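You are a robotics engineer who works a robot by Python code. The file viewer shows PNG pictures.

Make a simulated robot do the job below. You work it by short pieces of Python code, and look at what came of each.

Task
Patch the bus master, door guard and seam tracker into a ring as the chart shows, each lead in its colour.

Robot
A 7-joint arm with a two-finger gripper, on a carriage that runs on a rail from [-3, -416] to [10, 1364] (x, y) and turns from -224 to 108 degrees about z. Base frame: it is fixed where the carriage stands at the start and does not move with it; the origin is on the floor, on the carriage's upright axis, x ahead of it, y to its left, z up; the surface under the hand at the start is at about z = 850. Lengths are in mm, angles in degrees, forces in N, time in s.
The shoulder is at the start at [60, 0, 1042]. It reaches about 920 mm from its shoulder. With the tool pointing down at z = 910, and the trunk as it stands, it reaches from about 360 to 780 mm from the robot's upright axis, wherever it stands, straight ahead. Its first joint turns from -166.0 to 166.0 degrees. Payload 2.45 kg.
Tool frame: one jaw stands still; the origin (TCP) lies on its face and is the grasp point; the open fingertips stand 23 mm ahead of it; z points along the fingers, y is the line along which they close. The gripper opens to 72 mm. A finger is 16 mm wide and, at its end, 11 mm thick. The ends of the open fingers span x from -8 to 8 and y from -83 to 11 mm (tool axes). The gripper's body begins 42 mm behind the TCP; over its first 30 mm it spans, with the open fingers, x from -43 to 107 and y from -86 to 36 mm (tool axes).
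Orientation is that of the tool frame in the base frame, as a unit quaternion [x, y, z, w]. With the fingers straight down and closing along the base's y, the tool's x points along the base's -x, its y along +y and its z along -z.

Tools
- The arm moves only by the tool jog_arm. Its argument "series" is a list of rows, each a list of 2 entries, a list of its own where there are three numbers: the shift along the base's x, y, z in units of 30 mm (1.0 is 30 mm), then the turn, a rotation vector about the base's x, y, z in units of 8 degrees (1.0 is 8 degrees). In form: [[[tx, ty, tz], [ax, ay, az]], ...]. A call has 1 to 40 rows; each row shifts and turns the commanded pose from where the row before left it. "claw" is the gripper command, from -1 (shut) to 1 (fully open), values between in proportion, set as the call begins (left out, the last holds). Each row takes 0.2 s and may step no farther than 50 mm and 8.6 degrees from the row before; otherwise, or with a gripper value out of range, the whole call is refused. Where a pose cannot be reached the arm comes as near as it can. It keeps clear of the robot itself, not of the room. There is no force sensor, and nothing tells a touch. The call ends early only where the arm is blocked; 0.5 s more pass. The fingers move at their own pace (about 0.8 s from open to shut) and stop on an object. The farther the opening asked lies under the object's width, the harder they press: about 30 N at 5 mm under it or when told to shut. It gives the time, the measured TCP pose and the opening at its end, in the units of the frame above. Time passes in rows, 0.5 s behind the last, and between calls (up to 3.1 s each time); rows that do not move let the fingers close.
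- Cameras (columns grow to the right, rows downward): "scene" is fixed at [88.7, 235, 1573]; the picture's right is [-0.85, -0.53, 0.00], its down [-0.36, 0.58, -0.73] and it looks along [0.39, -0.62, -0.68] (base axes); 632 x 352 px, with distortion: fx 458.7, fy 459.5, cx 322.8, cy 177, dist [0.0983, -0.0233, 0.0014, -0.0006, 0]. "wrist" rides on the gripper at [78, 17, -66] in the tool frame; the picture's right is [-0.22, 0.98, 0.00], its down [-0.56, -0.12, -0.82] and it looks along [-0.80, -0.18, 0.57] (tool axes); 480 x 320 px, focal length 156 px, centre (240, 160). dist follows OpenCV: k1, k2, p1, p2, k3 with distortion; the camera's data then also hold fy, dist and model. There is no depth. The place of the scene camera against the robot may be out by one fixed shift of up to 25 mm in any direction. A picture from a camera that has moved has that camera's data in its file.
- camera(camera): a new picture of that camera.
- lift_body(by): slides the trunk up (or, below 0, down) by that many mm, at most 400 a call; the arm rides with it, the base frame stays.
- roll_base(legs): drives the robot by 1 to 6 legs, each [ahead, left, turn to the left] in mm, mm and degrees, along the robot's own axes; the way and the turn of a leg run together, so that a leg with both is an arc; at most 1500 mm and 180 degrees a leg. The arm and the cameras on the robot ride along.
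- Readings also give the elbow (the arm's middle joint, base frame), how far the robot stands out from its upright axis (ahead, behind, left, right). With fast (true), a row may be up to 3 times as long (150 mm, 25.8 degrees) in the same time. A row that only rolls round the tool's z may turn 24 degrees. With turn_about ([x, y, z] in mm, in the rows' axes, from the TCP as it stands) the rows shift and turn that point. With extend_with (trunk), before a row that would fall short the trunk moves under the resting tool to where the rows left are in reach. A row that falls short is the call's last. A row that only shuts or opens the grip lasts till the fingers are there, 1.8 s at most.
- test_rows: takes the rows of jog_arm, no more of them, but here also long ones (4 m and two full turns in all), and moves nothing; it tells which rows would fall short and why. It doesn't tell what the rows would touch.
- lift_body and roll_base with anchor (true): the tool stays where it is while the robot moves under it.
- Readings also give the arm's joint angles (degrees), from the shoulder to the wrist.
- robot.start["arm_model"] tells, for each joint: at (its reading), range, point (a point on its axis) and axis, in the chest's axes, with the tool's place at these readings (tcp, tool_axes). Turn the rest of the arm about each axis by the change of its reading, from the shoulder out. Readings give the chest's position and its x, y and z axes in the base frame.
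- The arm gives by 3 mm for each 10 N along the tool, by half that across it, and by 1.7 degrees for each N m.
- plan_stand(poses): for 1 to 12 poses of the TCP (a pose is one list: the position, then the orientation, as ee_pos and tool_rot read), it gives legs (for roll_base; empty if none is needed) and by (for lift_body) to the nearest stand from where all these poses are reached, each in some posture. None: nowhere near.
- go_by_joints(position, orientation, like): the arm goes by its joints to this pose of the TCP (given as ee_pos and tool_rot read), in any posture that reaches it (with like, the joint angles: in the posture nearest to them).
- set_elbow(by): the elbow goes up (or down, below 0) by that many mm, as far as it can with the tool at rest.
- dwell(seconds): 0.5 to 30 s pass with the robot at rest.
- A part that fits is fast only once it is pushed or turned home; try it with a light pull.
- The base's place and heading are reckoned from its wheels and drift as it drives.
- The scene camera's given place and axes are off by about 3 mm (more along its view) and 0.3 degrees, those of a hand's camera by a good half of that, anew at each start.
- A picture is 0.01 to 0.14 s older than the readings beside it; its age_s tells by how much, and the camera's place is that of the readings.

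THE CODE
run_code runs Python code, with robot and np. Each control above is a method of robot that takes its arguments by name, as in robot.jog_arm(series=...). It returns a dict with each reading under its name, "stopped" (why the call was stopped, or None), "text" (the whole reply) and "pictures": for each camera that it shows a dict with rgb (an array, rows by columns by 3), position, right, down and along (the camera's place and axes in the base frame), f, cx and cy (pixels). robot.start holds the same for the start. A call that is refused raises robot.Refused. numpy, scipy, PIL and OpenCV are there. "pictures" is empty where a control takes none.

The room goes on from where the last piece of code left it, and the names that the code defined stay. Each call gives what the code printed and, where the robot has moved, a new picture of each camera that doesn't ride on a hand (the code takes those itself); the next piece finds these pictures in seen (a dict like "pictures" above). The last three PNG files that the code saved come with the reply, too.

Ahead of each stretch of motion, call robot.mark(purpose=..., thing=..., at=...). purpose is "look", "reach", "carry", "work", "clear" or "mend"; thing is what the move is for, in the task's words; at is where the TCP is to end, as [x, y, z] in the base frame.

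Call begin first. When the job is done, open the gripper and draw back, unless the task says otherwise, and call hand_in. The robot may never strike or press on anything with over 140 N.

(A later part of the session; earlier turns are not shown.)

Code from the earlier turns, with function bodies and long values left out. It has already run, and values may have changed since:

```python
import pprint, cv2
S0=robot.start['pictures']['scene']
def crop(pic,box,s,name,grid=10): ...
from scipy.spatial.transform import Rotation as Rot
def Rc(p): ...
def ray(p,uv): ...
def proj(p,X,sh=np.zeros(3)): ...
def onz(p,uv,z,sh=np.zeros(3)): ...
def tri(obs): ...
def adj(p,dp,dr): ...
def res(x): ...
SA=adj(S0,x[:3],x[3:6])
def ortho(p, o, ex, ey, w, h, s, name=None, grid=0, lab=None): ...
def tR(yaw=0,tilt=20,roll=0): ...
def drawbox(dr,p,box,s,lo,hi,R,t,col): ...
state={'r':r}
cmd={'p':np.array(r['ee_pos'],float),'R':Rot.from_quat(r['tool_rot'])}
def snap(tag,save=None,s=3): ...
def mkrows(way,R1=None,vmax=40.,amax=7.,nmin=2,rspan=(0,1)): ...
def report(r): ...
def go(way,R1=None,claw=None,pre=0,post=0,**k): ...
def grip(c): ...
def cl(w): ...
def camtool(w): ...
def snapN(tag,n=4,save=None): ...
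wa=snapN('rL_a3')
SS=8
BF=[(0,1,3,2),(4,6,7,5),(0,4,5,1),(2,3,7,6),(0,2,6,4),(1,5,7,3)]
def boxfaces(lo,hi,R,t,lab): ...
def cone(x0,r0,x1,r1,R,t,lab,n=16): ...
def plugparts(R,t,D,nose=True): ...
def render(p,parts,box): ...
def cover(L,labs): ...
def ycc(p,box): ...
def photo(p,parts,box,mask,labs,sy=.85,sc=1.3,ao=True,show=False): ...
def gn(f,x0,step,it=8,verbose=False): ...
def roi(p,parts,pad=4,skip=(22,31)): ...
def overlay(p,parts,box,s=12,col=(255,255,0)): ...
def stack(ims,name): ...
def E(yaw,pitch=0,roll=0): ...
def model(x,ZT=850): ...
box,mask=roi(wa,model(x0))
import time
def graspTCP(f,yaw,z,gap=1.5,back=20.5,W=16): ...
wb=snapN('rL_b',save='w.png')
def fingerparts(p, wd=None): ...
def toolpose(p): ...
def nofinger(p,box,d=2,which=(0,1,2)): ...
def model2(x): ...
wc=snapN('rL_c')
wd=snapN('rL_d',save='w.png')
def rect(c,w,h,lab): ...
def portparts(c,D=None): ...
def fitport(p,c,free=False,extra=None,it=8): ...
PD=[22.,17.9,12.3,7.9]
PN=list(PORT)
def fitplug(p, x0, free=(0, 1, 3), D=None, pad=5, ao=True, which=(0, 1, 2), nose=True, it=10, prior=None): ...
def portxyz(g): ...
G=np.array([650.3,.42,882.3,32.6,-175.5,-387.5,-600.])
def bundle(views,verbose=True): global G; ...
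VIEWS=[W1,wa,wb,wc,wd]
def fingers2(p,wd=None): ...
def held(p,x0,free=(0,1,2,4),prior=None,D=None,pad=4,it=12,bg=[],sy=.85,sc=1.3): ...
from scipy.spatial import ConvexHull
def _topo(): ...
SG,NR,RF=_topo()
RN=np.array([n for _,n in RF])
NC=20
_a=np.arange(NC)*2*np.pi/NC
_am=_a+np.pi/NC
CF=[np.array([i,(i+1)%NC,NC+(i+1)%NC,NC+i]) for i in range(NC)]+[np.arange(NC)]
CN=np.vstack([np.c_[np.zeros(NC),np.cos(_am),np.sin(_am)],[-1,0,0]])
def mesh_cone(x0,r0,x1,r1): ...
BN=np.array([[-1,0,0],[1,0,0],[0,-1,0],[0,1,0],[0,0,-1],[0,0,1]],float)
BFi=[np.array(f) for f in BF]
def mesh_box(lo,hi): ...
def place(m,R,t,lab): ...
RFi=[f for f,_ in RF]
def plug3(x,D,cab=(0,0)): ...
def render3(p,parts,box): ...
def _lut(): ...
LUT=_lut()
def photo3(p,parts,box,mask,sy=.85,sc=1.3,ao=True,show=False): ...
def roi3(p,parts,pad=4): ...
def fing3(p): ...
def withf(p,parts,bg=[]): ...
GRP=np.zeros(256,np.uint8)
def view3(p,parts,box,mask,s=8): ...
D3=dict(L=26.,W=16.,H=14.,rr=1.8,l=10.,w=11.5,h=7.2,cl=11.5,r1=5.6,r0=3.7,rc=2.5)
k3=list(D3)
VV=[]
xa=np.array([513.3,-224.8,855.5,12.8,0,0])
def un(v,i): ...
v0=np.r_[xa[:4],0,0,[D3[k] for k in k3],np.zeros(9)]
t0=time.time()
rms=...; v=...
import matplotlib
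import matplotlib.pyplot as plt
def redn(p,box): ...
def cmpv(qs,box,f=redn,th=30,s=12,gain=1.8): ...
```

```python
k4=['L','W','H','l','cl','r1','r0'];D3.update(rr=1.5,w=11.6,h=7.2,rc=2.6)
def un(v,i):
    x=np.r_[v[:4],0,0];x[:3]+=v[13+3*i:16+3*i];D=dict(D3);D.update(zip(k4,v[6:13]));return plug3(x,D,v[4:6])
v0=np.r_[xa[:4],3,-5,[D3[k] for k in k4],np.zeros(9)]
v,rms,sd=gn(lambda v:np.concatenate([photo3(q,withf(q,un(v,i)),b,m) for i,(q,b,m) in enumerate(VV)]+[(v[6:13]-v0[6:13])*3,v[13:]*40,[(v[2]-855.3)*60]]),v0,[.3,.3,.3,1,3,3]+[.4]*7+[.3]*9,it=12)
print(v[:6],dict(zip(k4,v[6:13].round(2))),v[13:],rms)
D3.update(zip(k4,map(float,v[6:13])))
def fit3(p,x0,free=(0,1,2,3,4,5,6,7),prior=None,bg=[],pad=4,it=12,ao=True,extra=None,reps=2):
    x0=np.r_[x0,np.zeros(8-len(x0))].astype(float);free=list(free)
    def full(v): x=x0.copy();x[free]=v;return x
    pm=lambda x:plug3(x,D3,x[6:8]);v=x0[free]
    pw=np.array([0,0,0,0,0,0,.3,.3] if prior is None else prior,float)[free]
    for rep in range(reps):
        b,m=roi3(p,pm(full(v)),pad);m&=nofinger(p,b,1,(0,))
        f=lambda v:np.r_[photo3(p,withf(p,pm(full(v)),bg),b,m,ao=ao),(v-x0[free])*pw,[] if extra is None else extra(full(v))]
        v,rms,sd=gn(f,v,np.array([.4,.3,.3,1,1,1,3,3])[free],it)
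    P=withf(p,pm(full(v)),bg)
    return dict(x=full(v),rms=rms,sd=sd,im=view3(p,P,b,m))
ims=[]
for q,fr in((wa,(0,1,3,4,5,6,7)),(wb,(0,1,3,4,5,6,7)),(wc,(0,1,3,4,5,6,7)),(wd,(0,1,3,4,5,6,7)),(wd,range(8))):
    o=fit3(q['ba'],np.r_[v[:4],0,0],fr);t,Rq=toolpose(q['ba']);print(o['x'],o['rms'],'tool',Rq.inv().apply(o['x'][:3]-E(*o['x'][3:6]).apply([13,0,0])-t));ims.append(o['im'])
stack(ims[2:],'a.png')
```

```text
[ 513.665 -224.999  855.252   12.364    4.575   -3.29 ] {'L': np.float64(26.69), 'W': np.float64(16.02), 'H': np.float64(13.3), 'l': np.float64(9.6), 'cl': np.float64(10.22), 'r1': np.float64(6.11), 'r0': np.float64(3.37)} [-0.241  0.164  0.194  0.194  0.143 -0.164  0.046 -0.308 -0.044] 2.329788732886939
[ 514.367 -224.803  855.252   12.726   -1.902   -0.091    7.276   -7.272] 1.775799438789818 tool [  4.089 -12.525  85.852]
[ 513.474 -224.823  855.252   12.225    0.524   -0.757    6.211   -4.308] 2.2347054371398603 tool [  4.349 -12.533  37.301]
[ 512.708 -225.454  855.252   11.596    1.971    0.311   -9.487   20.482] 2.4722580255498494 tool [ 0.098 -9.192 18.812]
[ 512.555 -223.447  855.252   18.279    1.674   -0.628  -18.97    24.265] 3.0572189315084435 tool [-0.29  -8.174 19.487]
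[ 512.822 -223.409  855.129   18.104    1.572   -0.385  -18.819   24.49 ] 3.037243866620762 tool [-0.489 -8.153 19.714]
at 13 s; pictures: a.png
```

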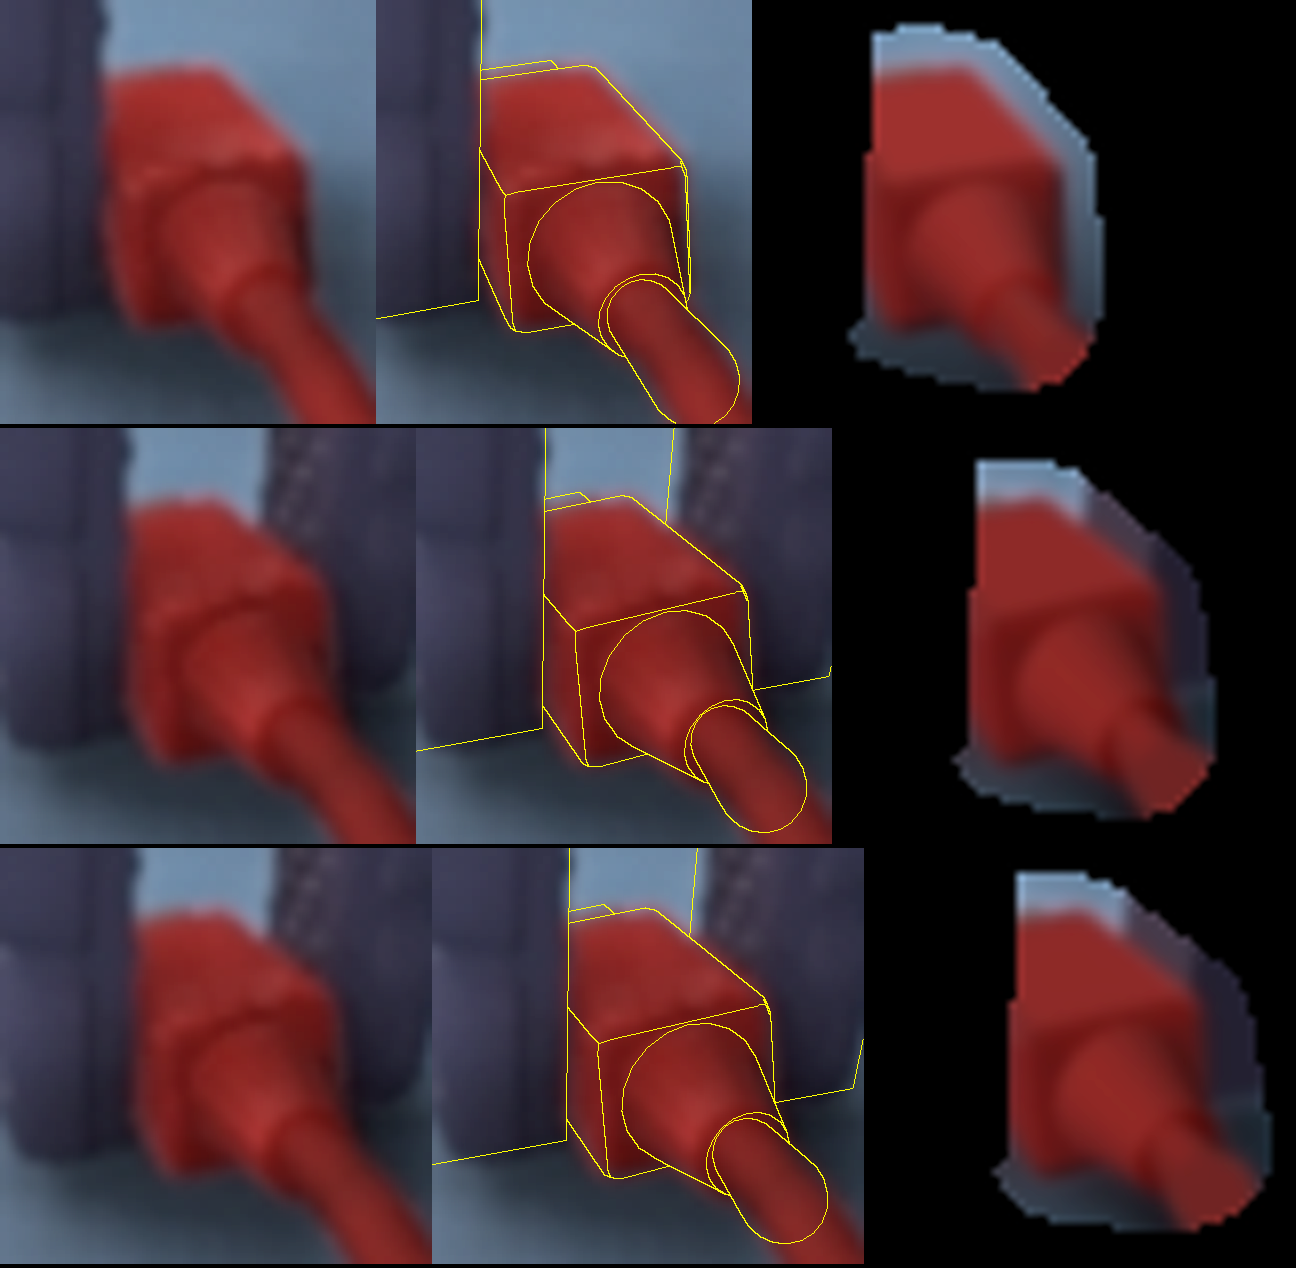

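```python
FY=-0.35
def target(p,x,port,gap,off=(0,0),useR=(1,1,1)):
    # tool pose that puts the nose tip 'gap' before the port, plug square to the face
    t,Rq=toolpose(p);Rp=E(*(np.array(x[3:6])*useR));Rd=E(FY);dR=Rd*Rp.inv()
    tip=np.array(x[:3])+E(*x[3:6]).apply([D3['l'],0,0]);goal=np.array(port)+Rd.apply([-gap,off[0],off[1]])
    return goal+dR.apply(t-tip),dR*Rq,t,Rq
xh=np.array([512.7,-223.4,855.25,18.,0,0])
p1,R1,t,Rq=target(wd['ba'],xh,portxyz(G)['Din'],18);print(p1,(R1*tR().inv()).as_euler('ZYX',degrees=True))
robot.mark(purpose='carry',thing='red lead to door guard IN',at=list(map(float,p1)))
c=cmd['p']
r=go([c+[3,-3,18],[545,-290,912],p1+[-14,4,2],p1],tR(-6.2),vmax=28,rspan=(.08,.9))
print(r['joint angles'],r['elbow'])
we=snapN('Din_a',save='w.png')
stack([cmpv([wd,we],(190,100,260,190),s=8)],'a.png')
```

```text
[ 601.629 -345.5    900.886] [-6.172  0.103  0.085]
t 15.5 pos [598.8, -344.8, 901.5] err [-2.829  0.7    0.614] rerr [-0.045  0.173 -0.093] w 15.2 stop None
[-10.9, 39.8, -14.5, 110.9, 29.5, 14.0, -27.3] [345.4, -296.6, 1328.2]
at 16 s; pictures: scene, w.png, a.png
```

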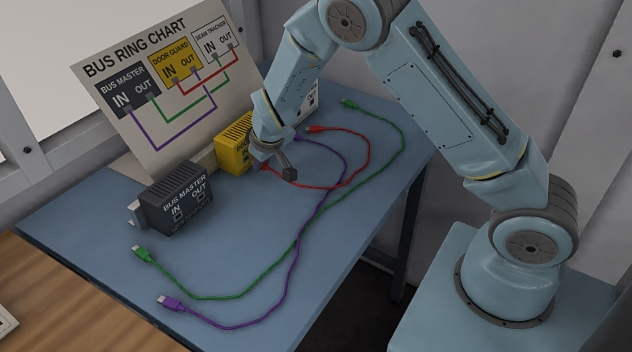

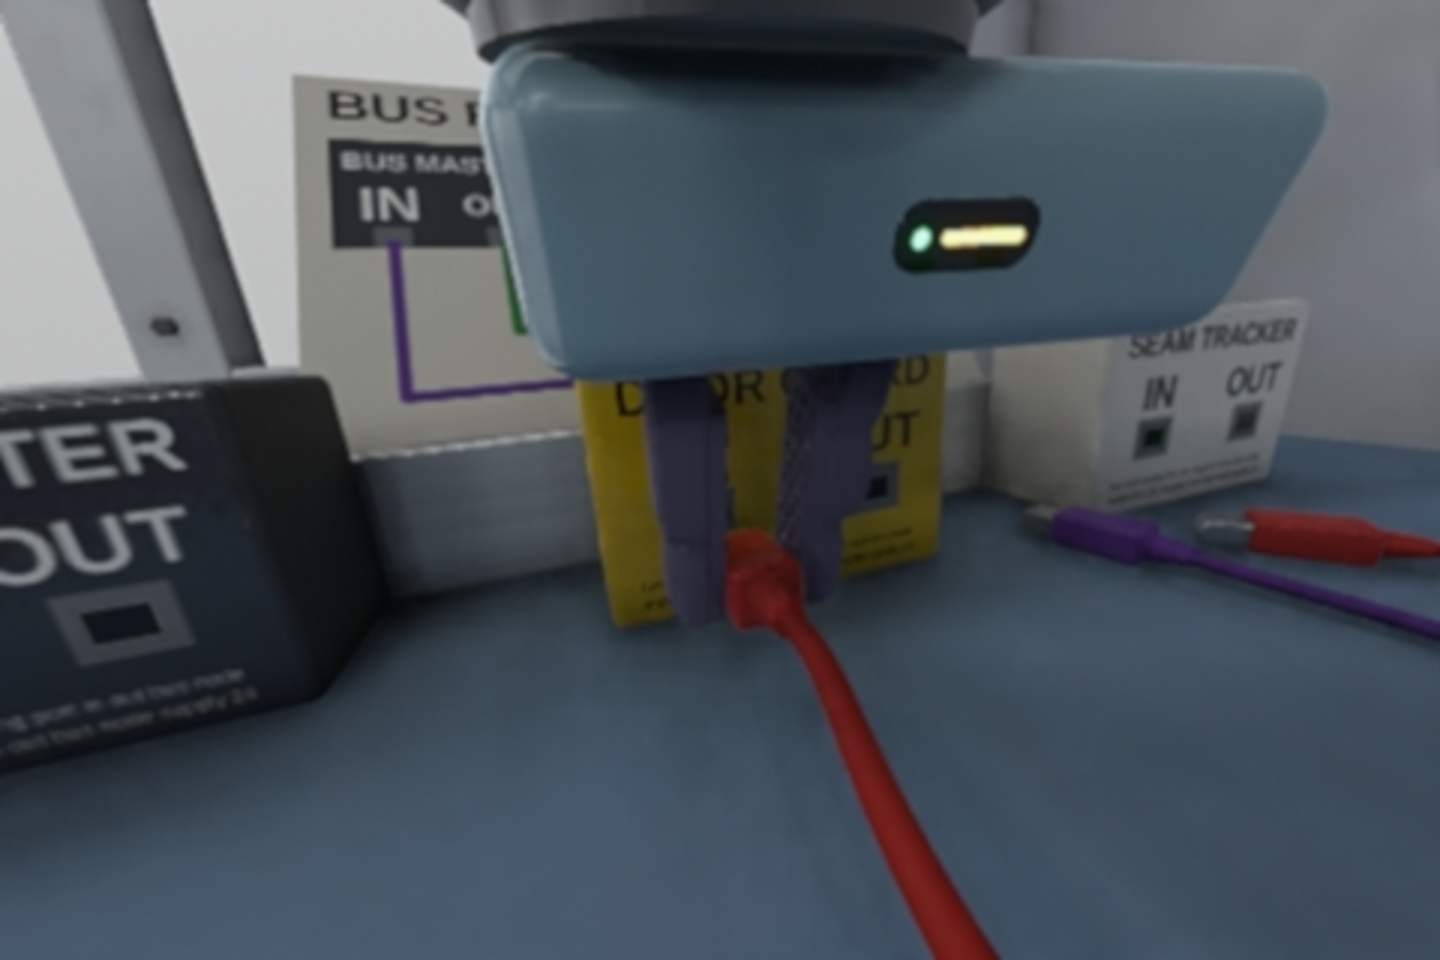

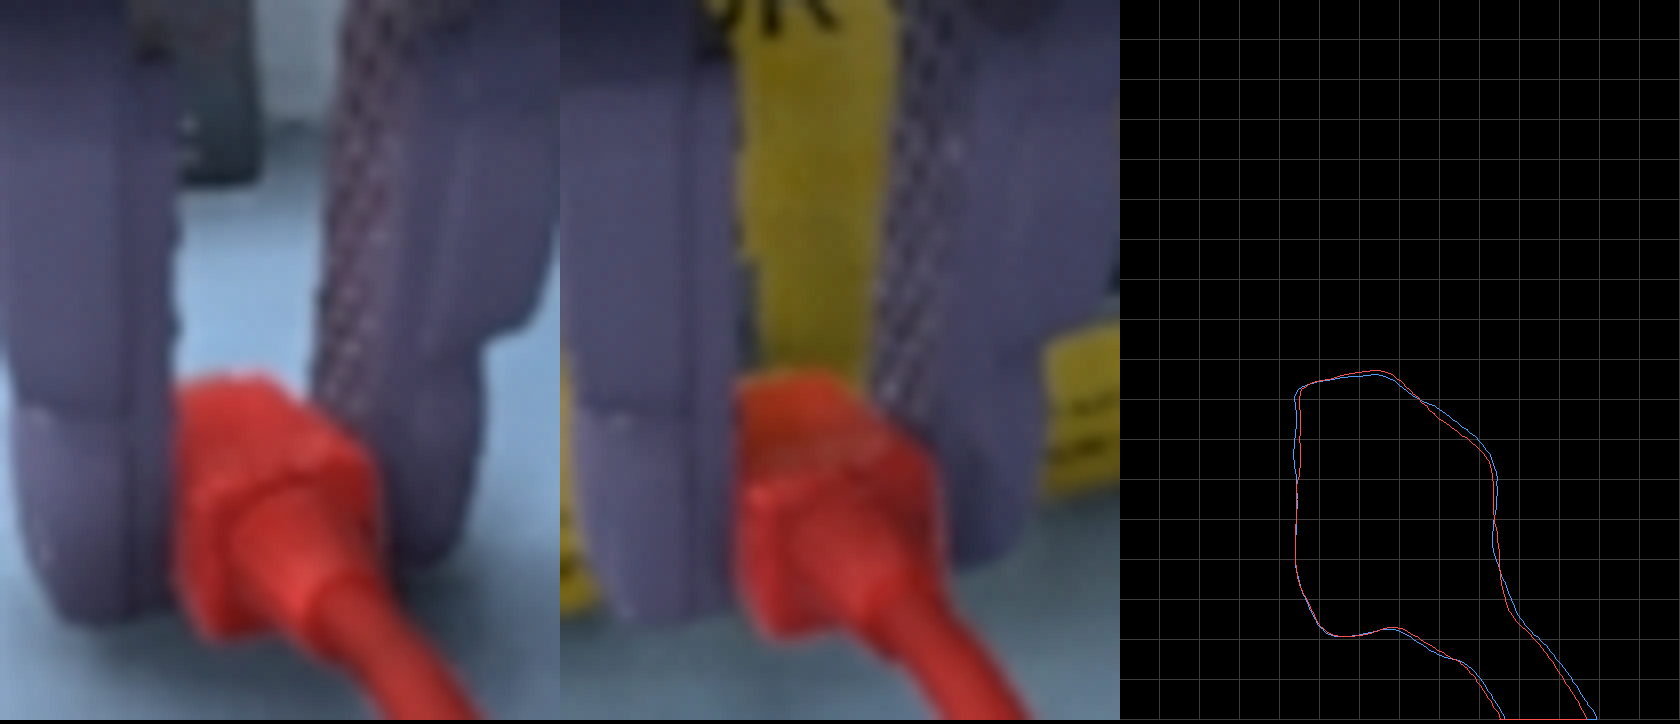

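```python
def addview(q,verbose=True,skip=(),extra=None):
    q['ports']={}
    for k,c in portxyz(G).items():
        if k in skip: continue
        o=fitport(q,c,extra=extra)
        if o:
            q['ports'][k]=o
            if verbose:print(k,o['c']-c,round(o['rms'],2),round(o['frac'],2))
    if not any(q is v for v in VIEWS):VIEWS.append(q)
    return bundle(VIEWS,verbose)
addview(we)
print(portxyz(G))
def carryx(q0,x,q1):
    # plug pose fixed in the hand from picture q0 to q1
    R0=Rot.from_matrix(Rc(q0));R1=Rot.from_matrix(Rc(q1));dR=R1*R0.inv()
    return np.r_[q1['position']+dR.apply(np.array(x[:3])-q0['position']),(dR*E(*x[3:6])).as_euler('ZYX',degrees=True),x[6:]]
xe=carryx(wd['ba'],np.r_[xh,-15,20],we['ba']);print(xe)
def portbg(k):
    c=portxyz(G)[k];I=Rot.identity()
    return [place(((np.array([[0,-w/2,-h/2],[0,w/2,-h/2],[0,w/2,h/2],[0,-w/2,h/2]])),[np.arange(4)],np.array([[-1.,0,0]])),I,c,l) for w,h,l in((PD[0],PD[1],220),(PD[2],PD[3],221))]
o=fit3(we['ba'],xe,(1,2,3,4,5,6,7),bg=portbg('Din'));print(o['x'],o['rms'])
o2=fit3(we['ba'],[613,-556,855.25,8,0,0],(0,1,3,6,7));print(o2['x'],o2['rms'])
stack([o['im'],o2['im'],overlay(we['ba'],sum([portparts(c) for c in list(portxyz(G).values())[2:4]],[]),np.array([170,120,270,180]),8)],'a.png')
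```

```text
Mout [0.    0.536 2.453] 1.53 1.0
Sin [0.    0.721 2.88 ] 1.1 1.0
Sout [0.    0.646 2.856] 1.57 1.0
cost 13.772343546029312 41 G [ 648.319    0.248  882.893   32.235 -176.218 -386.675 -598.396] 
sd [1.404 0.179 1.337 0.149 1.448 1.364 1.682] ext [-0.271 -0.024  0.485  0.016 -0.008 -0.011] 
plugs [[ 495.47  -228.916  855.904]] [1.731 1.237 1.571]
start2 d [-0.178 -0.142 -0.076 -0.016  0.036 -0.018] true-read [-0.699 -0.138  0.767] true-cmd None
rL_a3 d [-0.302 -0.364  0.152  0.004  0.016  0.063] true-read [-0.537 -0.328 -0.043] true-cmd [ 0.363 -0.628  2.657]
rL_b d [-0.389 -1.106  0.437  0.005 -0.011 -0.043] true-read [-0.655 -0.403 -0.153] true-cmd [-0.661  1.034 -0.453]
rL_c d [ 0.584  1.233  0.192 -0.021 -0.067 -0.04 ] true-read [0.622 0.407 0.221] true-cmd [-0.942 -0.777 -0.979]
rL_d d [ 0.427  0.571  0.383 -0.015 -0.038  0.041] true-read [ 0.478 -0.072  0.456] true-cmd [-1.086 -1.356 -0.544]
Din_a d [-0.102 -0.092 -1.594  0.062  0.056  0.002] true-read [ 1.326 -0.3   -0.681] true-cmd [-1.503  0.401 -0.067]
{'Min': array([ 649.429, -143.983,  882.893]), 'Mout': array([ 649.15 , -208.452,  882.893]), 'Din': array([ 648.517, -354.44 ,  882.893]), 'Dout': array([ 648.237, -418.909,  882.893]), 'Sin': array([ 647.598, -566.161,  882.893]), 'Sout': array([ 647.319, -630.63 ,  882.893])}
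[ 619.387 -354.275  881.559   -0.353    0.161    0.004  -15.      20.   ]
[ 619.387 -354.035  882.364    0.23     0.945   -1.035  -14.182   18.749] 2.263000839101263
[ 605.991 -557.047  855.25    30.95     0.       0.     -82.62  -144.201] 3.8440652829888653
at 16 s; pictures: none, as the robot has not moved
```

```python
def ovports(q,ks,box,s=10,x=None):
    P=sum([portparts(portxyz(G)[k]) for k in ks],[])
    im=np.clip(overlay(q,P,np.array(box),s,(0,150,150))*1.6,0,255).astype(np.uint8)
    return im
stack([o['im'],ovports(we['ba'],['Din','Dout'],[170,120,260,180])],'b.png')
stack([np.array(crop(we,(0,120,150,175),10,None,0))[::-1,::-1],np.array(crop(we,(400,85,480,140),10,None,0))[::-1,::-1]],'c.png')
```

```text
at 16 s; pictures: b.png, c.png
```

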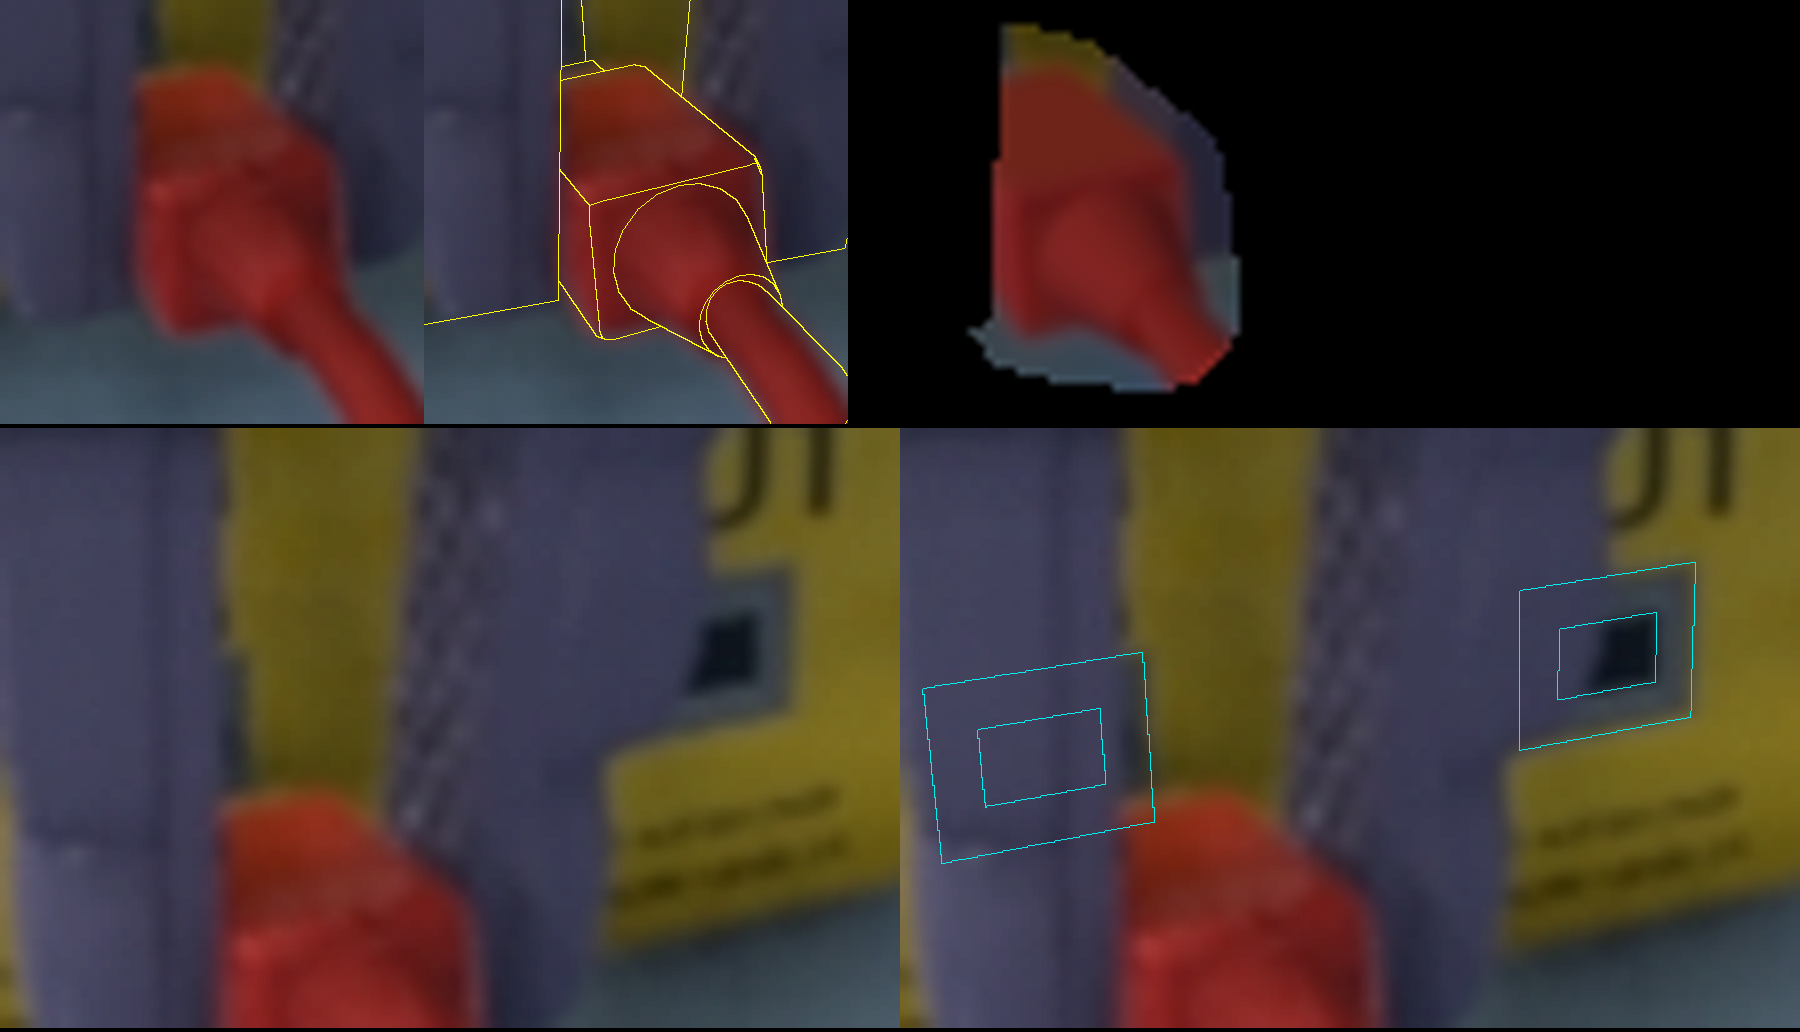

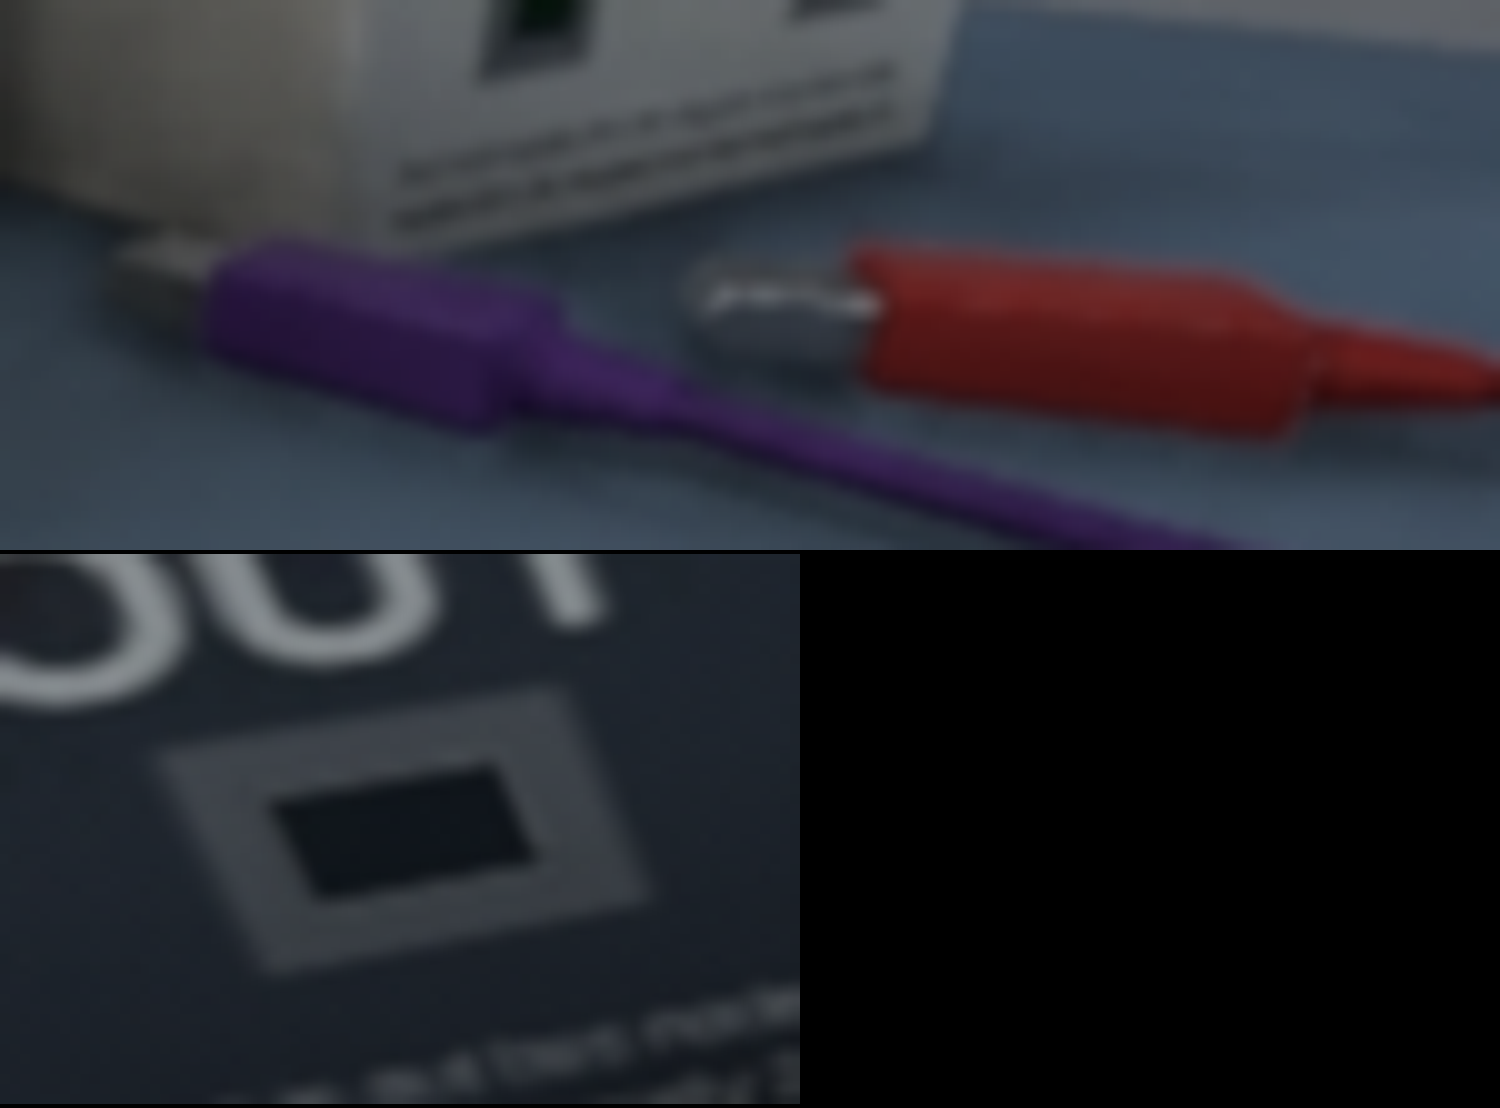

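```python
def tipof(x): return np.array(x[:3])+E(*x[3:6]).apply([D3['l'],0,0])
D3['l']=10.5
def rel(x,k): return E(FY).inv().apply(tipof(x)-portxyz(G)[k])
xe2=(xe+o['x'])/2;xe2[4:6]=xe[4:6];xe2[2]=882.0
print(rel(xe2,'Din'))
d=np.array([-3,0,0])-rel(xe2,'Din');print(d)
robot.mark(purpose='carry',thing='red lead to door guard IN',at=list(map(float,cmd['p']+d)))
r=go([cmd['p']+E(FY).apply(d)],vmax=7)
wf=snapN('Din_b');addview(wf)
xf=carryx(we['ba'],xe2,wf['ba']);print(xf,rel(xf,'Din'))
o=fit3(wf['ba'],xf,(1,2,3,4,5,6,7),bg=portbg('Din'));print(o['x'],o['rms'],rel(o['x'],'Din'))
stack([o['im'],ovports(wf['ba'],['Din','Dout'],[170,120,260,180])],'b.png')
```

```text
[-18.631   0.161  -0.923]
[15.631 -0.161  0.923]
t 16.6 pos [614.9, -346.5, 900.8] err [-2.358 -0.744 -1.009] rerr [ 0.094  0.278 -0.187] w 15.2 stop None
Mout [0.    0.481 0.487] 1.86 1.0
Dout [0.    0.486 0.696] 1.72 0.78
Sin [0.    0.706 0.614] 1.43 1.0
Sout [0.    0.834 0.481] 1.83 1.0
cost 14.317391482545595 49 G [ 648.469    0.227  882.976   32.249 -176.278 -386.785 -598.629] 
sd [1.311 0.163 1.29  0.141 1.42  1.273 1.489] ext [-0.37  -0.042  0.481  0.002 -0.003 -0.014] 
plugs [[ 495.533 -228.998  855.934]] [1.704 1.219 1.554]
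rL_a3 d [-0.279 -0.362  0.187  0.003  0.011  0.068] true-read [-0.51  -0.319 -0.   ] true-cmd [ 0.39  -0.619  2.7  ]
rL_b d [-0.357 -1.1    0.473  0.005 -0.014 -0.039] true-read [-0.622 -0.391 -0.112] true-cmd [-0.628  1.046 -0.412]
rL_c d [ 0.621  1.237  0.224 -0.021 -0.07  -0.036] true-read [0.661 0.419 0.259] true-cmd [-0.904 -0.766 -0.941]
rL_d d [ 0.463  0.574  0.416 -0.015 -0.041  0.045] true-read [ 0.515 -0.062  0.495] true-cmd [-1.049 -1.346 -0.505]
Din_a d [ 0.008 -0.117 -1.517  0.064  0.053  0.01 ] true-read [ 1.442 -0.31  -0.6  ] true-cmd [-1.387  0.39   0.014]
Din_b d [-0.206  0.023 -0.184  0.005  0.012 -0.021] true-read [0.476 0.092 0.443] true-cmd [-1.882 -0.652 -0.566]
[ 634.45  -355.47   882.279   -0.167    0.326    0.055  -14.591   19.375] [-3.693 -0.987 -0.757]
[ 634.45  -355.759  883.142   -0.694    0.672   -2.349  -11.198   17.304] 2.4309000642544922 [-3.692 -1.373  0.042]
at 17 s; pictures: scene, b.png
```

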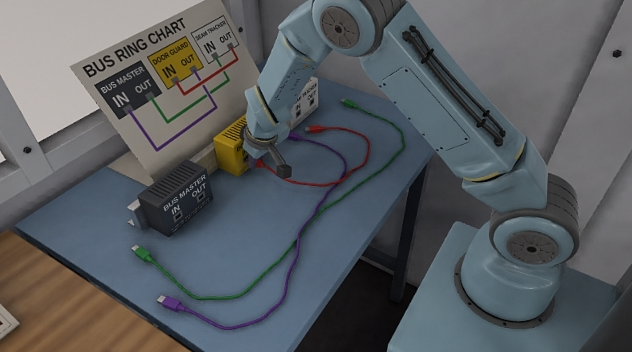

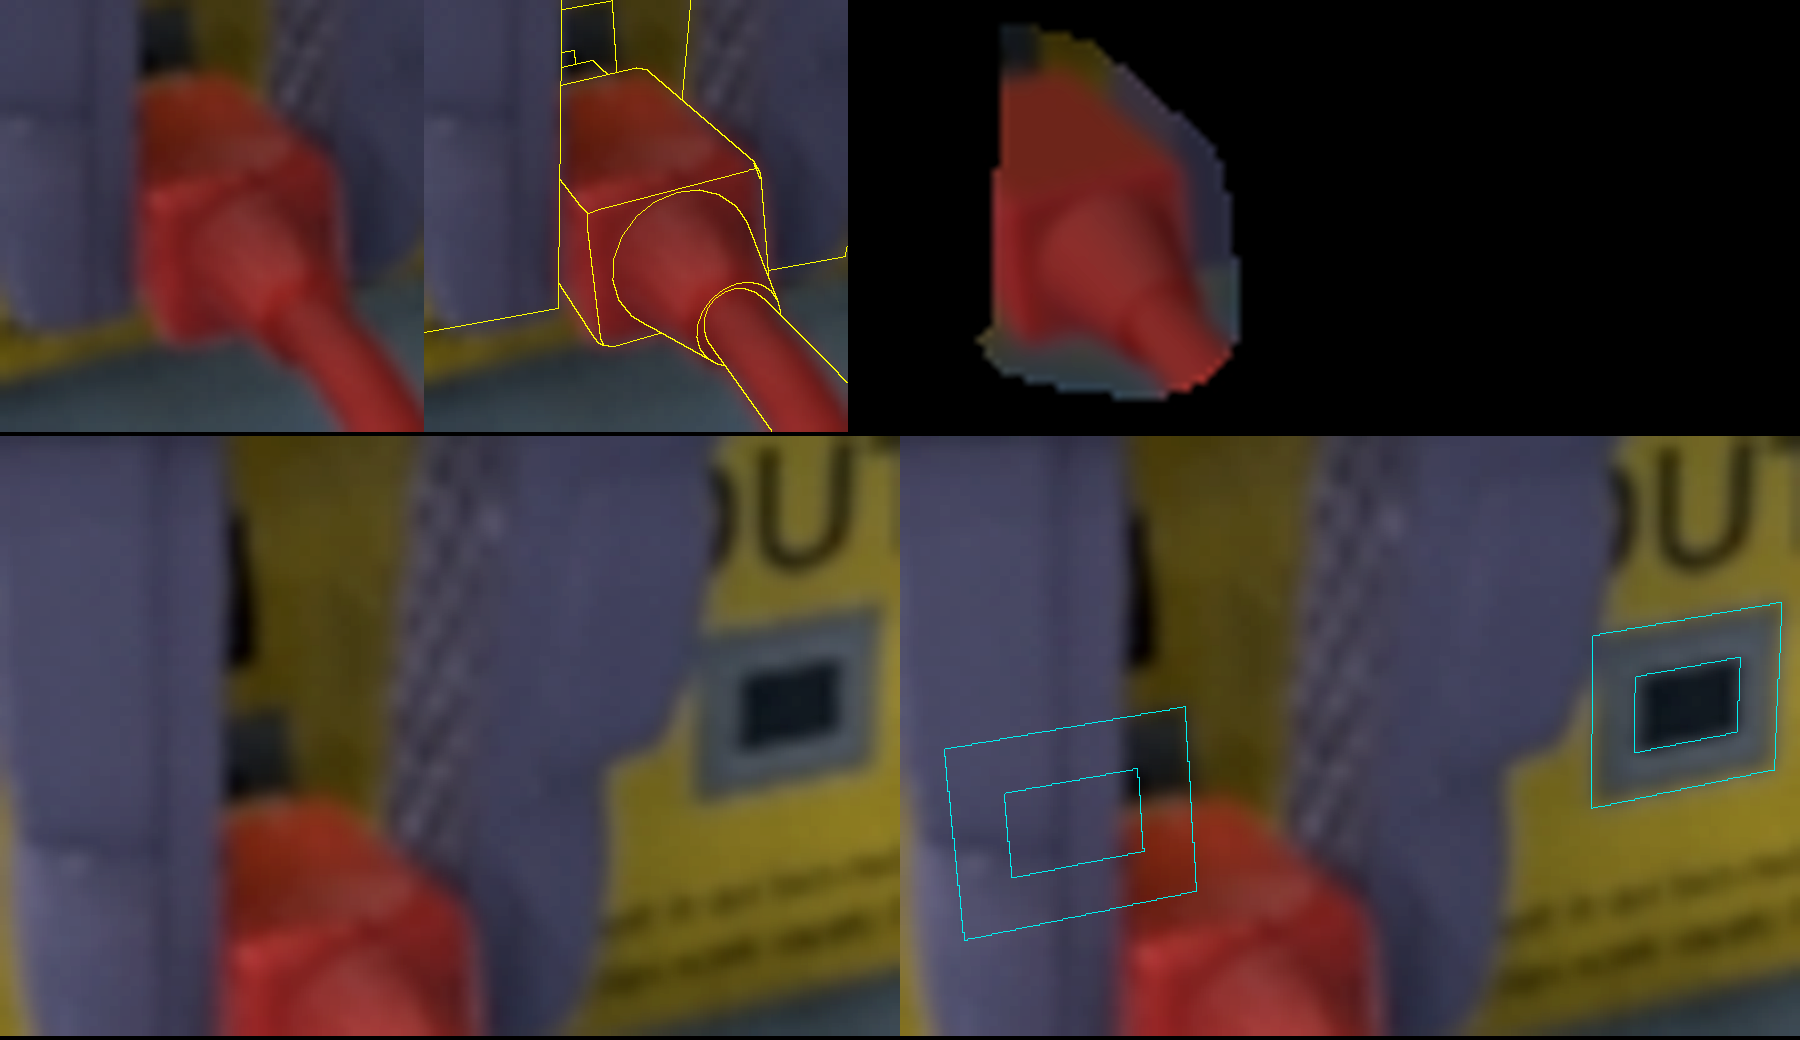

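```python
xf2=xf.copy();xf2[1]=-355.6;xf2[2]=882.55
c=cmd['p'].copy()
robot.mark(purpose='work',thing='red plug into door guard IN',at=list(map(float,c+[16,1,.5])))
def rowsgo(steps,claw=None,dR=None):
    rows=[[list(map(float,np.array(s)/30)),[0,0,0]] for s in steps]
    if dR is not None:
        rows[0][1]=list(map(float,np.degrees(dR.as_rotvec())/8));cmd['R']=dR*cmd['R']
    kw={} if claw is None else {'claw':float(claw)}
    r=robot.jog_arm(series=rows,**kw);cmd['p']=cmd['p']+np.sum(steps,0);state['r']=r;report(r);return r
r=rowsgo([(1.5,1.1,.5),(1.5,0,0),(2.5,0,0),(2.5,0,0)])
def check(tag,q0,x0,k,box=[170,120,260,180],free=(1,2,3,4,5,6,7),skip=None):
    q=snapN(tag);addview(q,False,skip=(k,) if skip is None else skip);t=toolpose(adj(q,q['d'][:3],q['d'][3:]))[0];print('true-cmd',t-q['cp'],list(q['ports']))
    x=carryx(q0['ba'],x0,q['ba']);print('carried',x,rel(x,k))
    o=fit3(q['ba'],x,free,bg=portbg(k));print('fit',o['x'],o['rms'],rel(o['x'],k))
    stack([o['im'],ovports(q['ba'],PN,box)],'b.png');return q,x,o['x']
wg,xg,_=check('Din_c',wf,xf2,'Din')
```

```text
t 17.6 pos [616.5, -345.7, 902.2] err [-8.758 -1.044 -0.109] rerr [ 0.156  1.312 -0.887] w 15.2 stop None
true-cmd [-8.791 -0.181  0.117] ['Mout', 'Dout', 'Sin', 'Sout']
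carried [ 635.215 -354.556  883.375   -0.927    1.302    0.086  -14.591   19.375] [-2.955 -0.649  0.036]
fit [ 635.215 -354.492  884.089   -1.848    1.204    0.57   -12.231   18.123] 2.1355093925138844 [-2.958 -0.753  0.769]
at 18 s; pictures: scene, b.png
```

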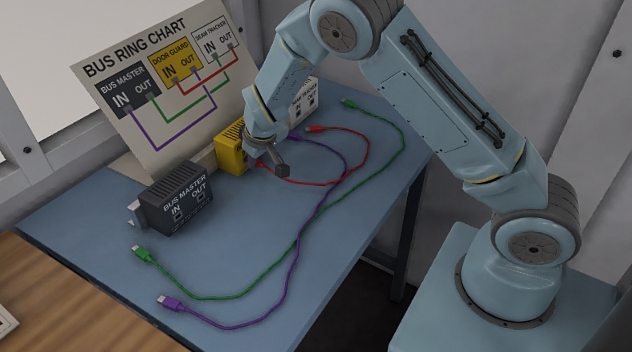

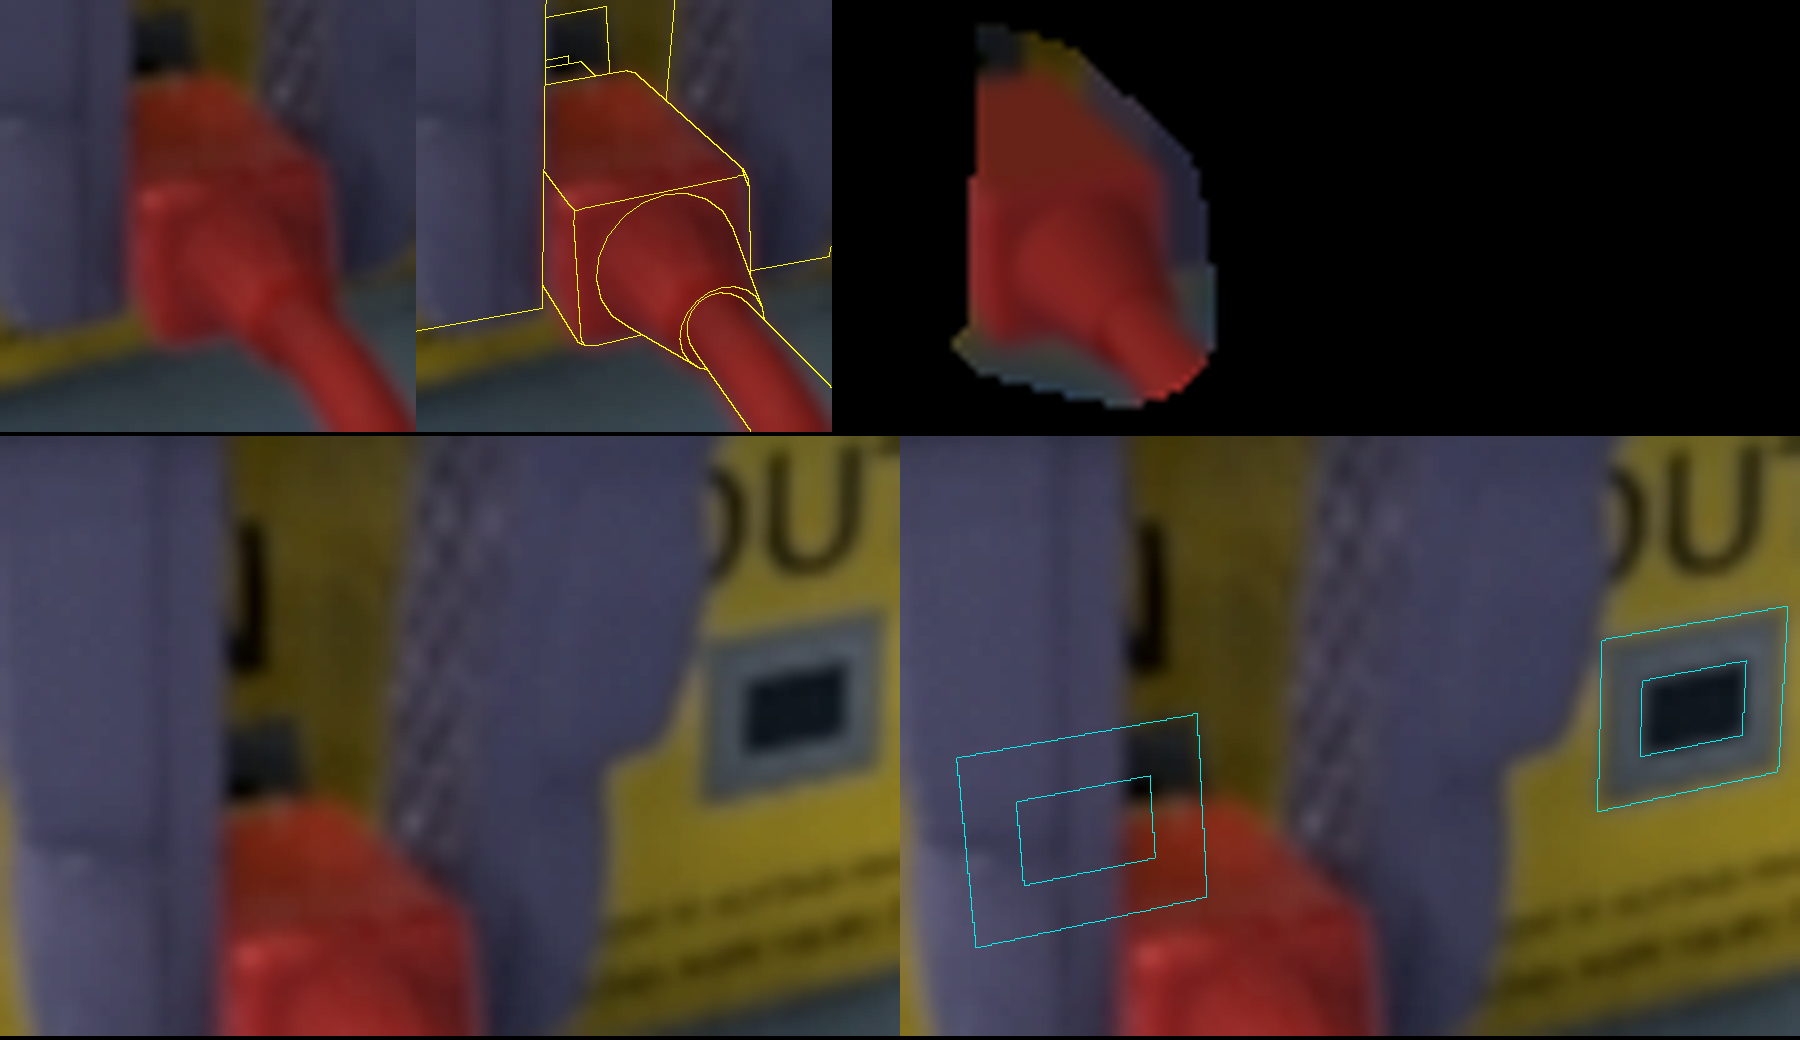

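```python
def up(q,box,s=10,g=1.7): return np.clip(np.array(crop(q,box,s,None,0))[::-1,::-1]*g,0,255).astype(np.uint8)
stack([np.hstack([up(wb,(405,85,480,135),12),up(wd,(405,100,480,150),12)]),up(wg,(0,115,150,170),12)],'a.png')
ortho(adj(seen['scene'],SA['position']-S0['position'],[0.04,.14,-.05]),(700,-250,856),(0,-1,0),(-1,0,0),500,350,3,'c.png',50)
```

```text
at 18 s; pictures: a.png, c.png
```

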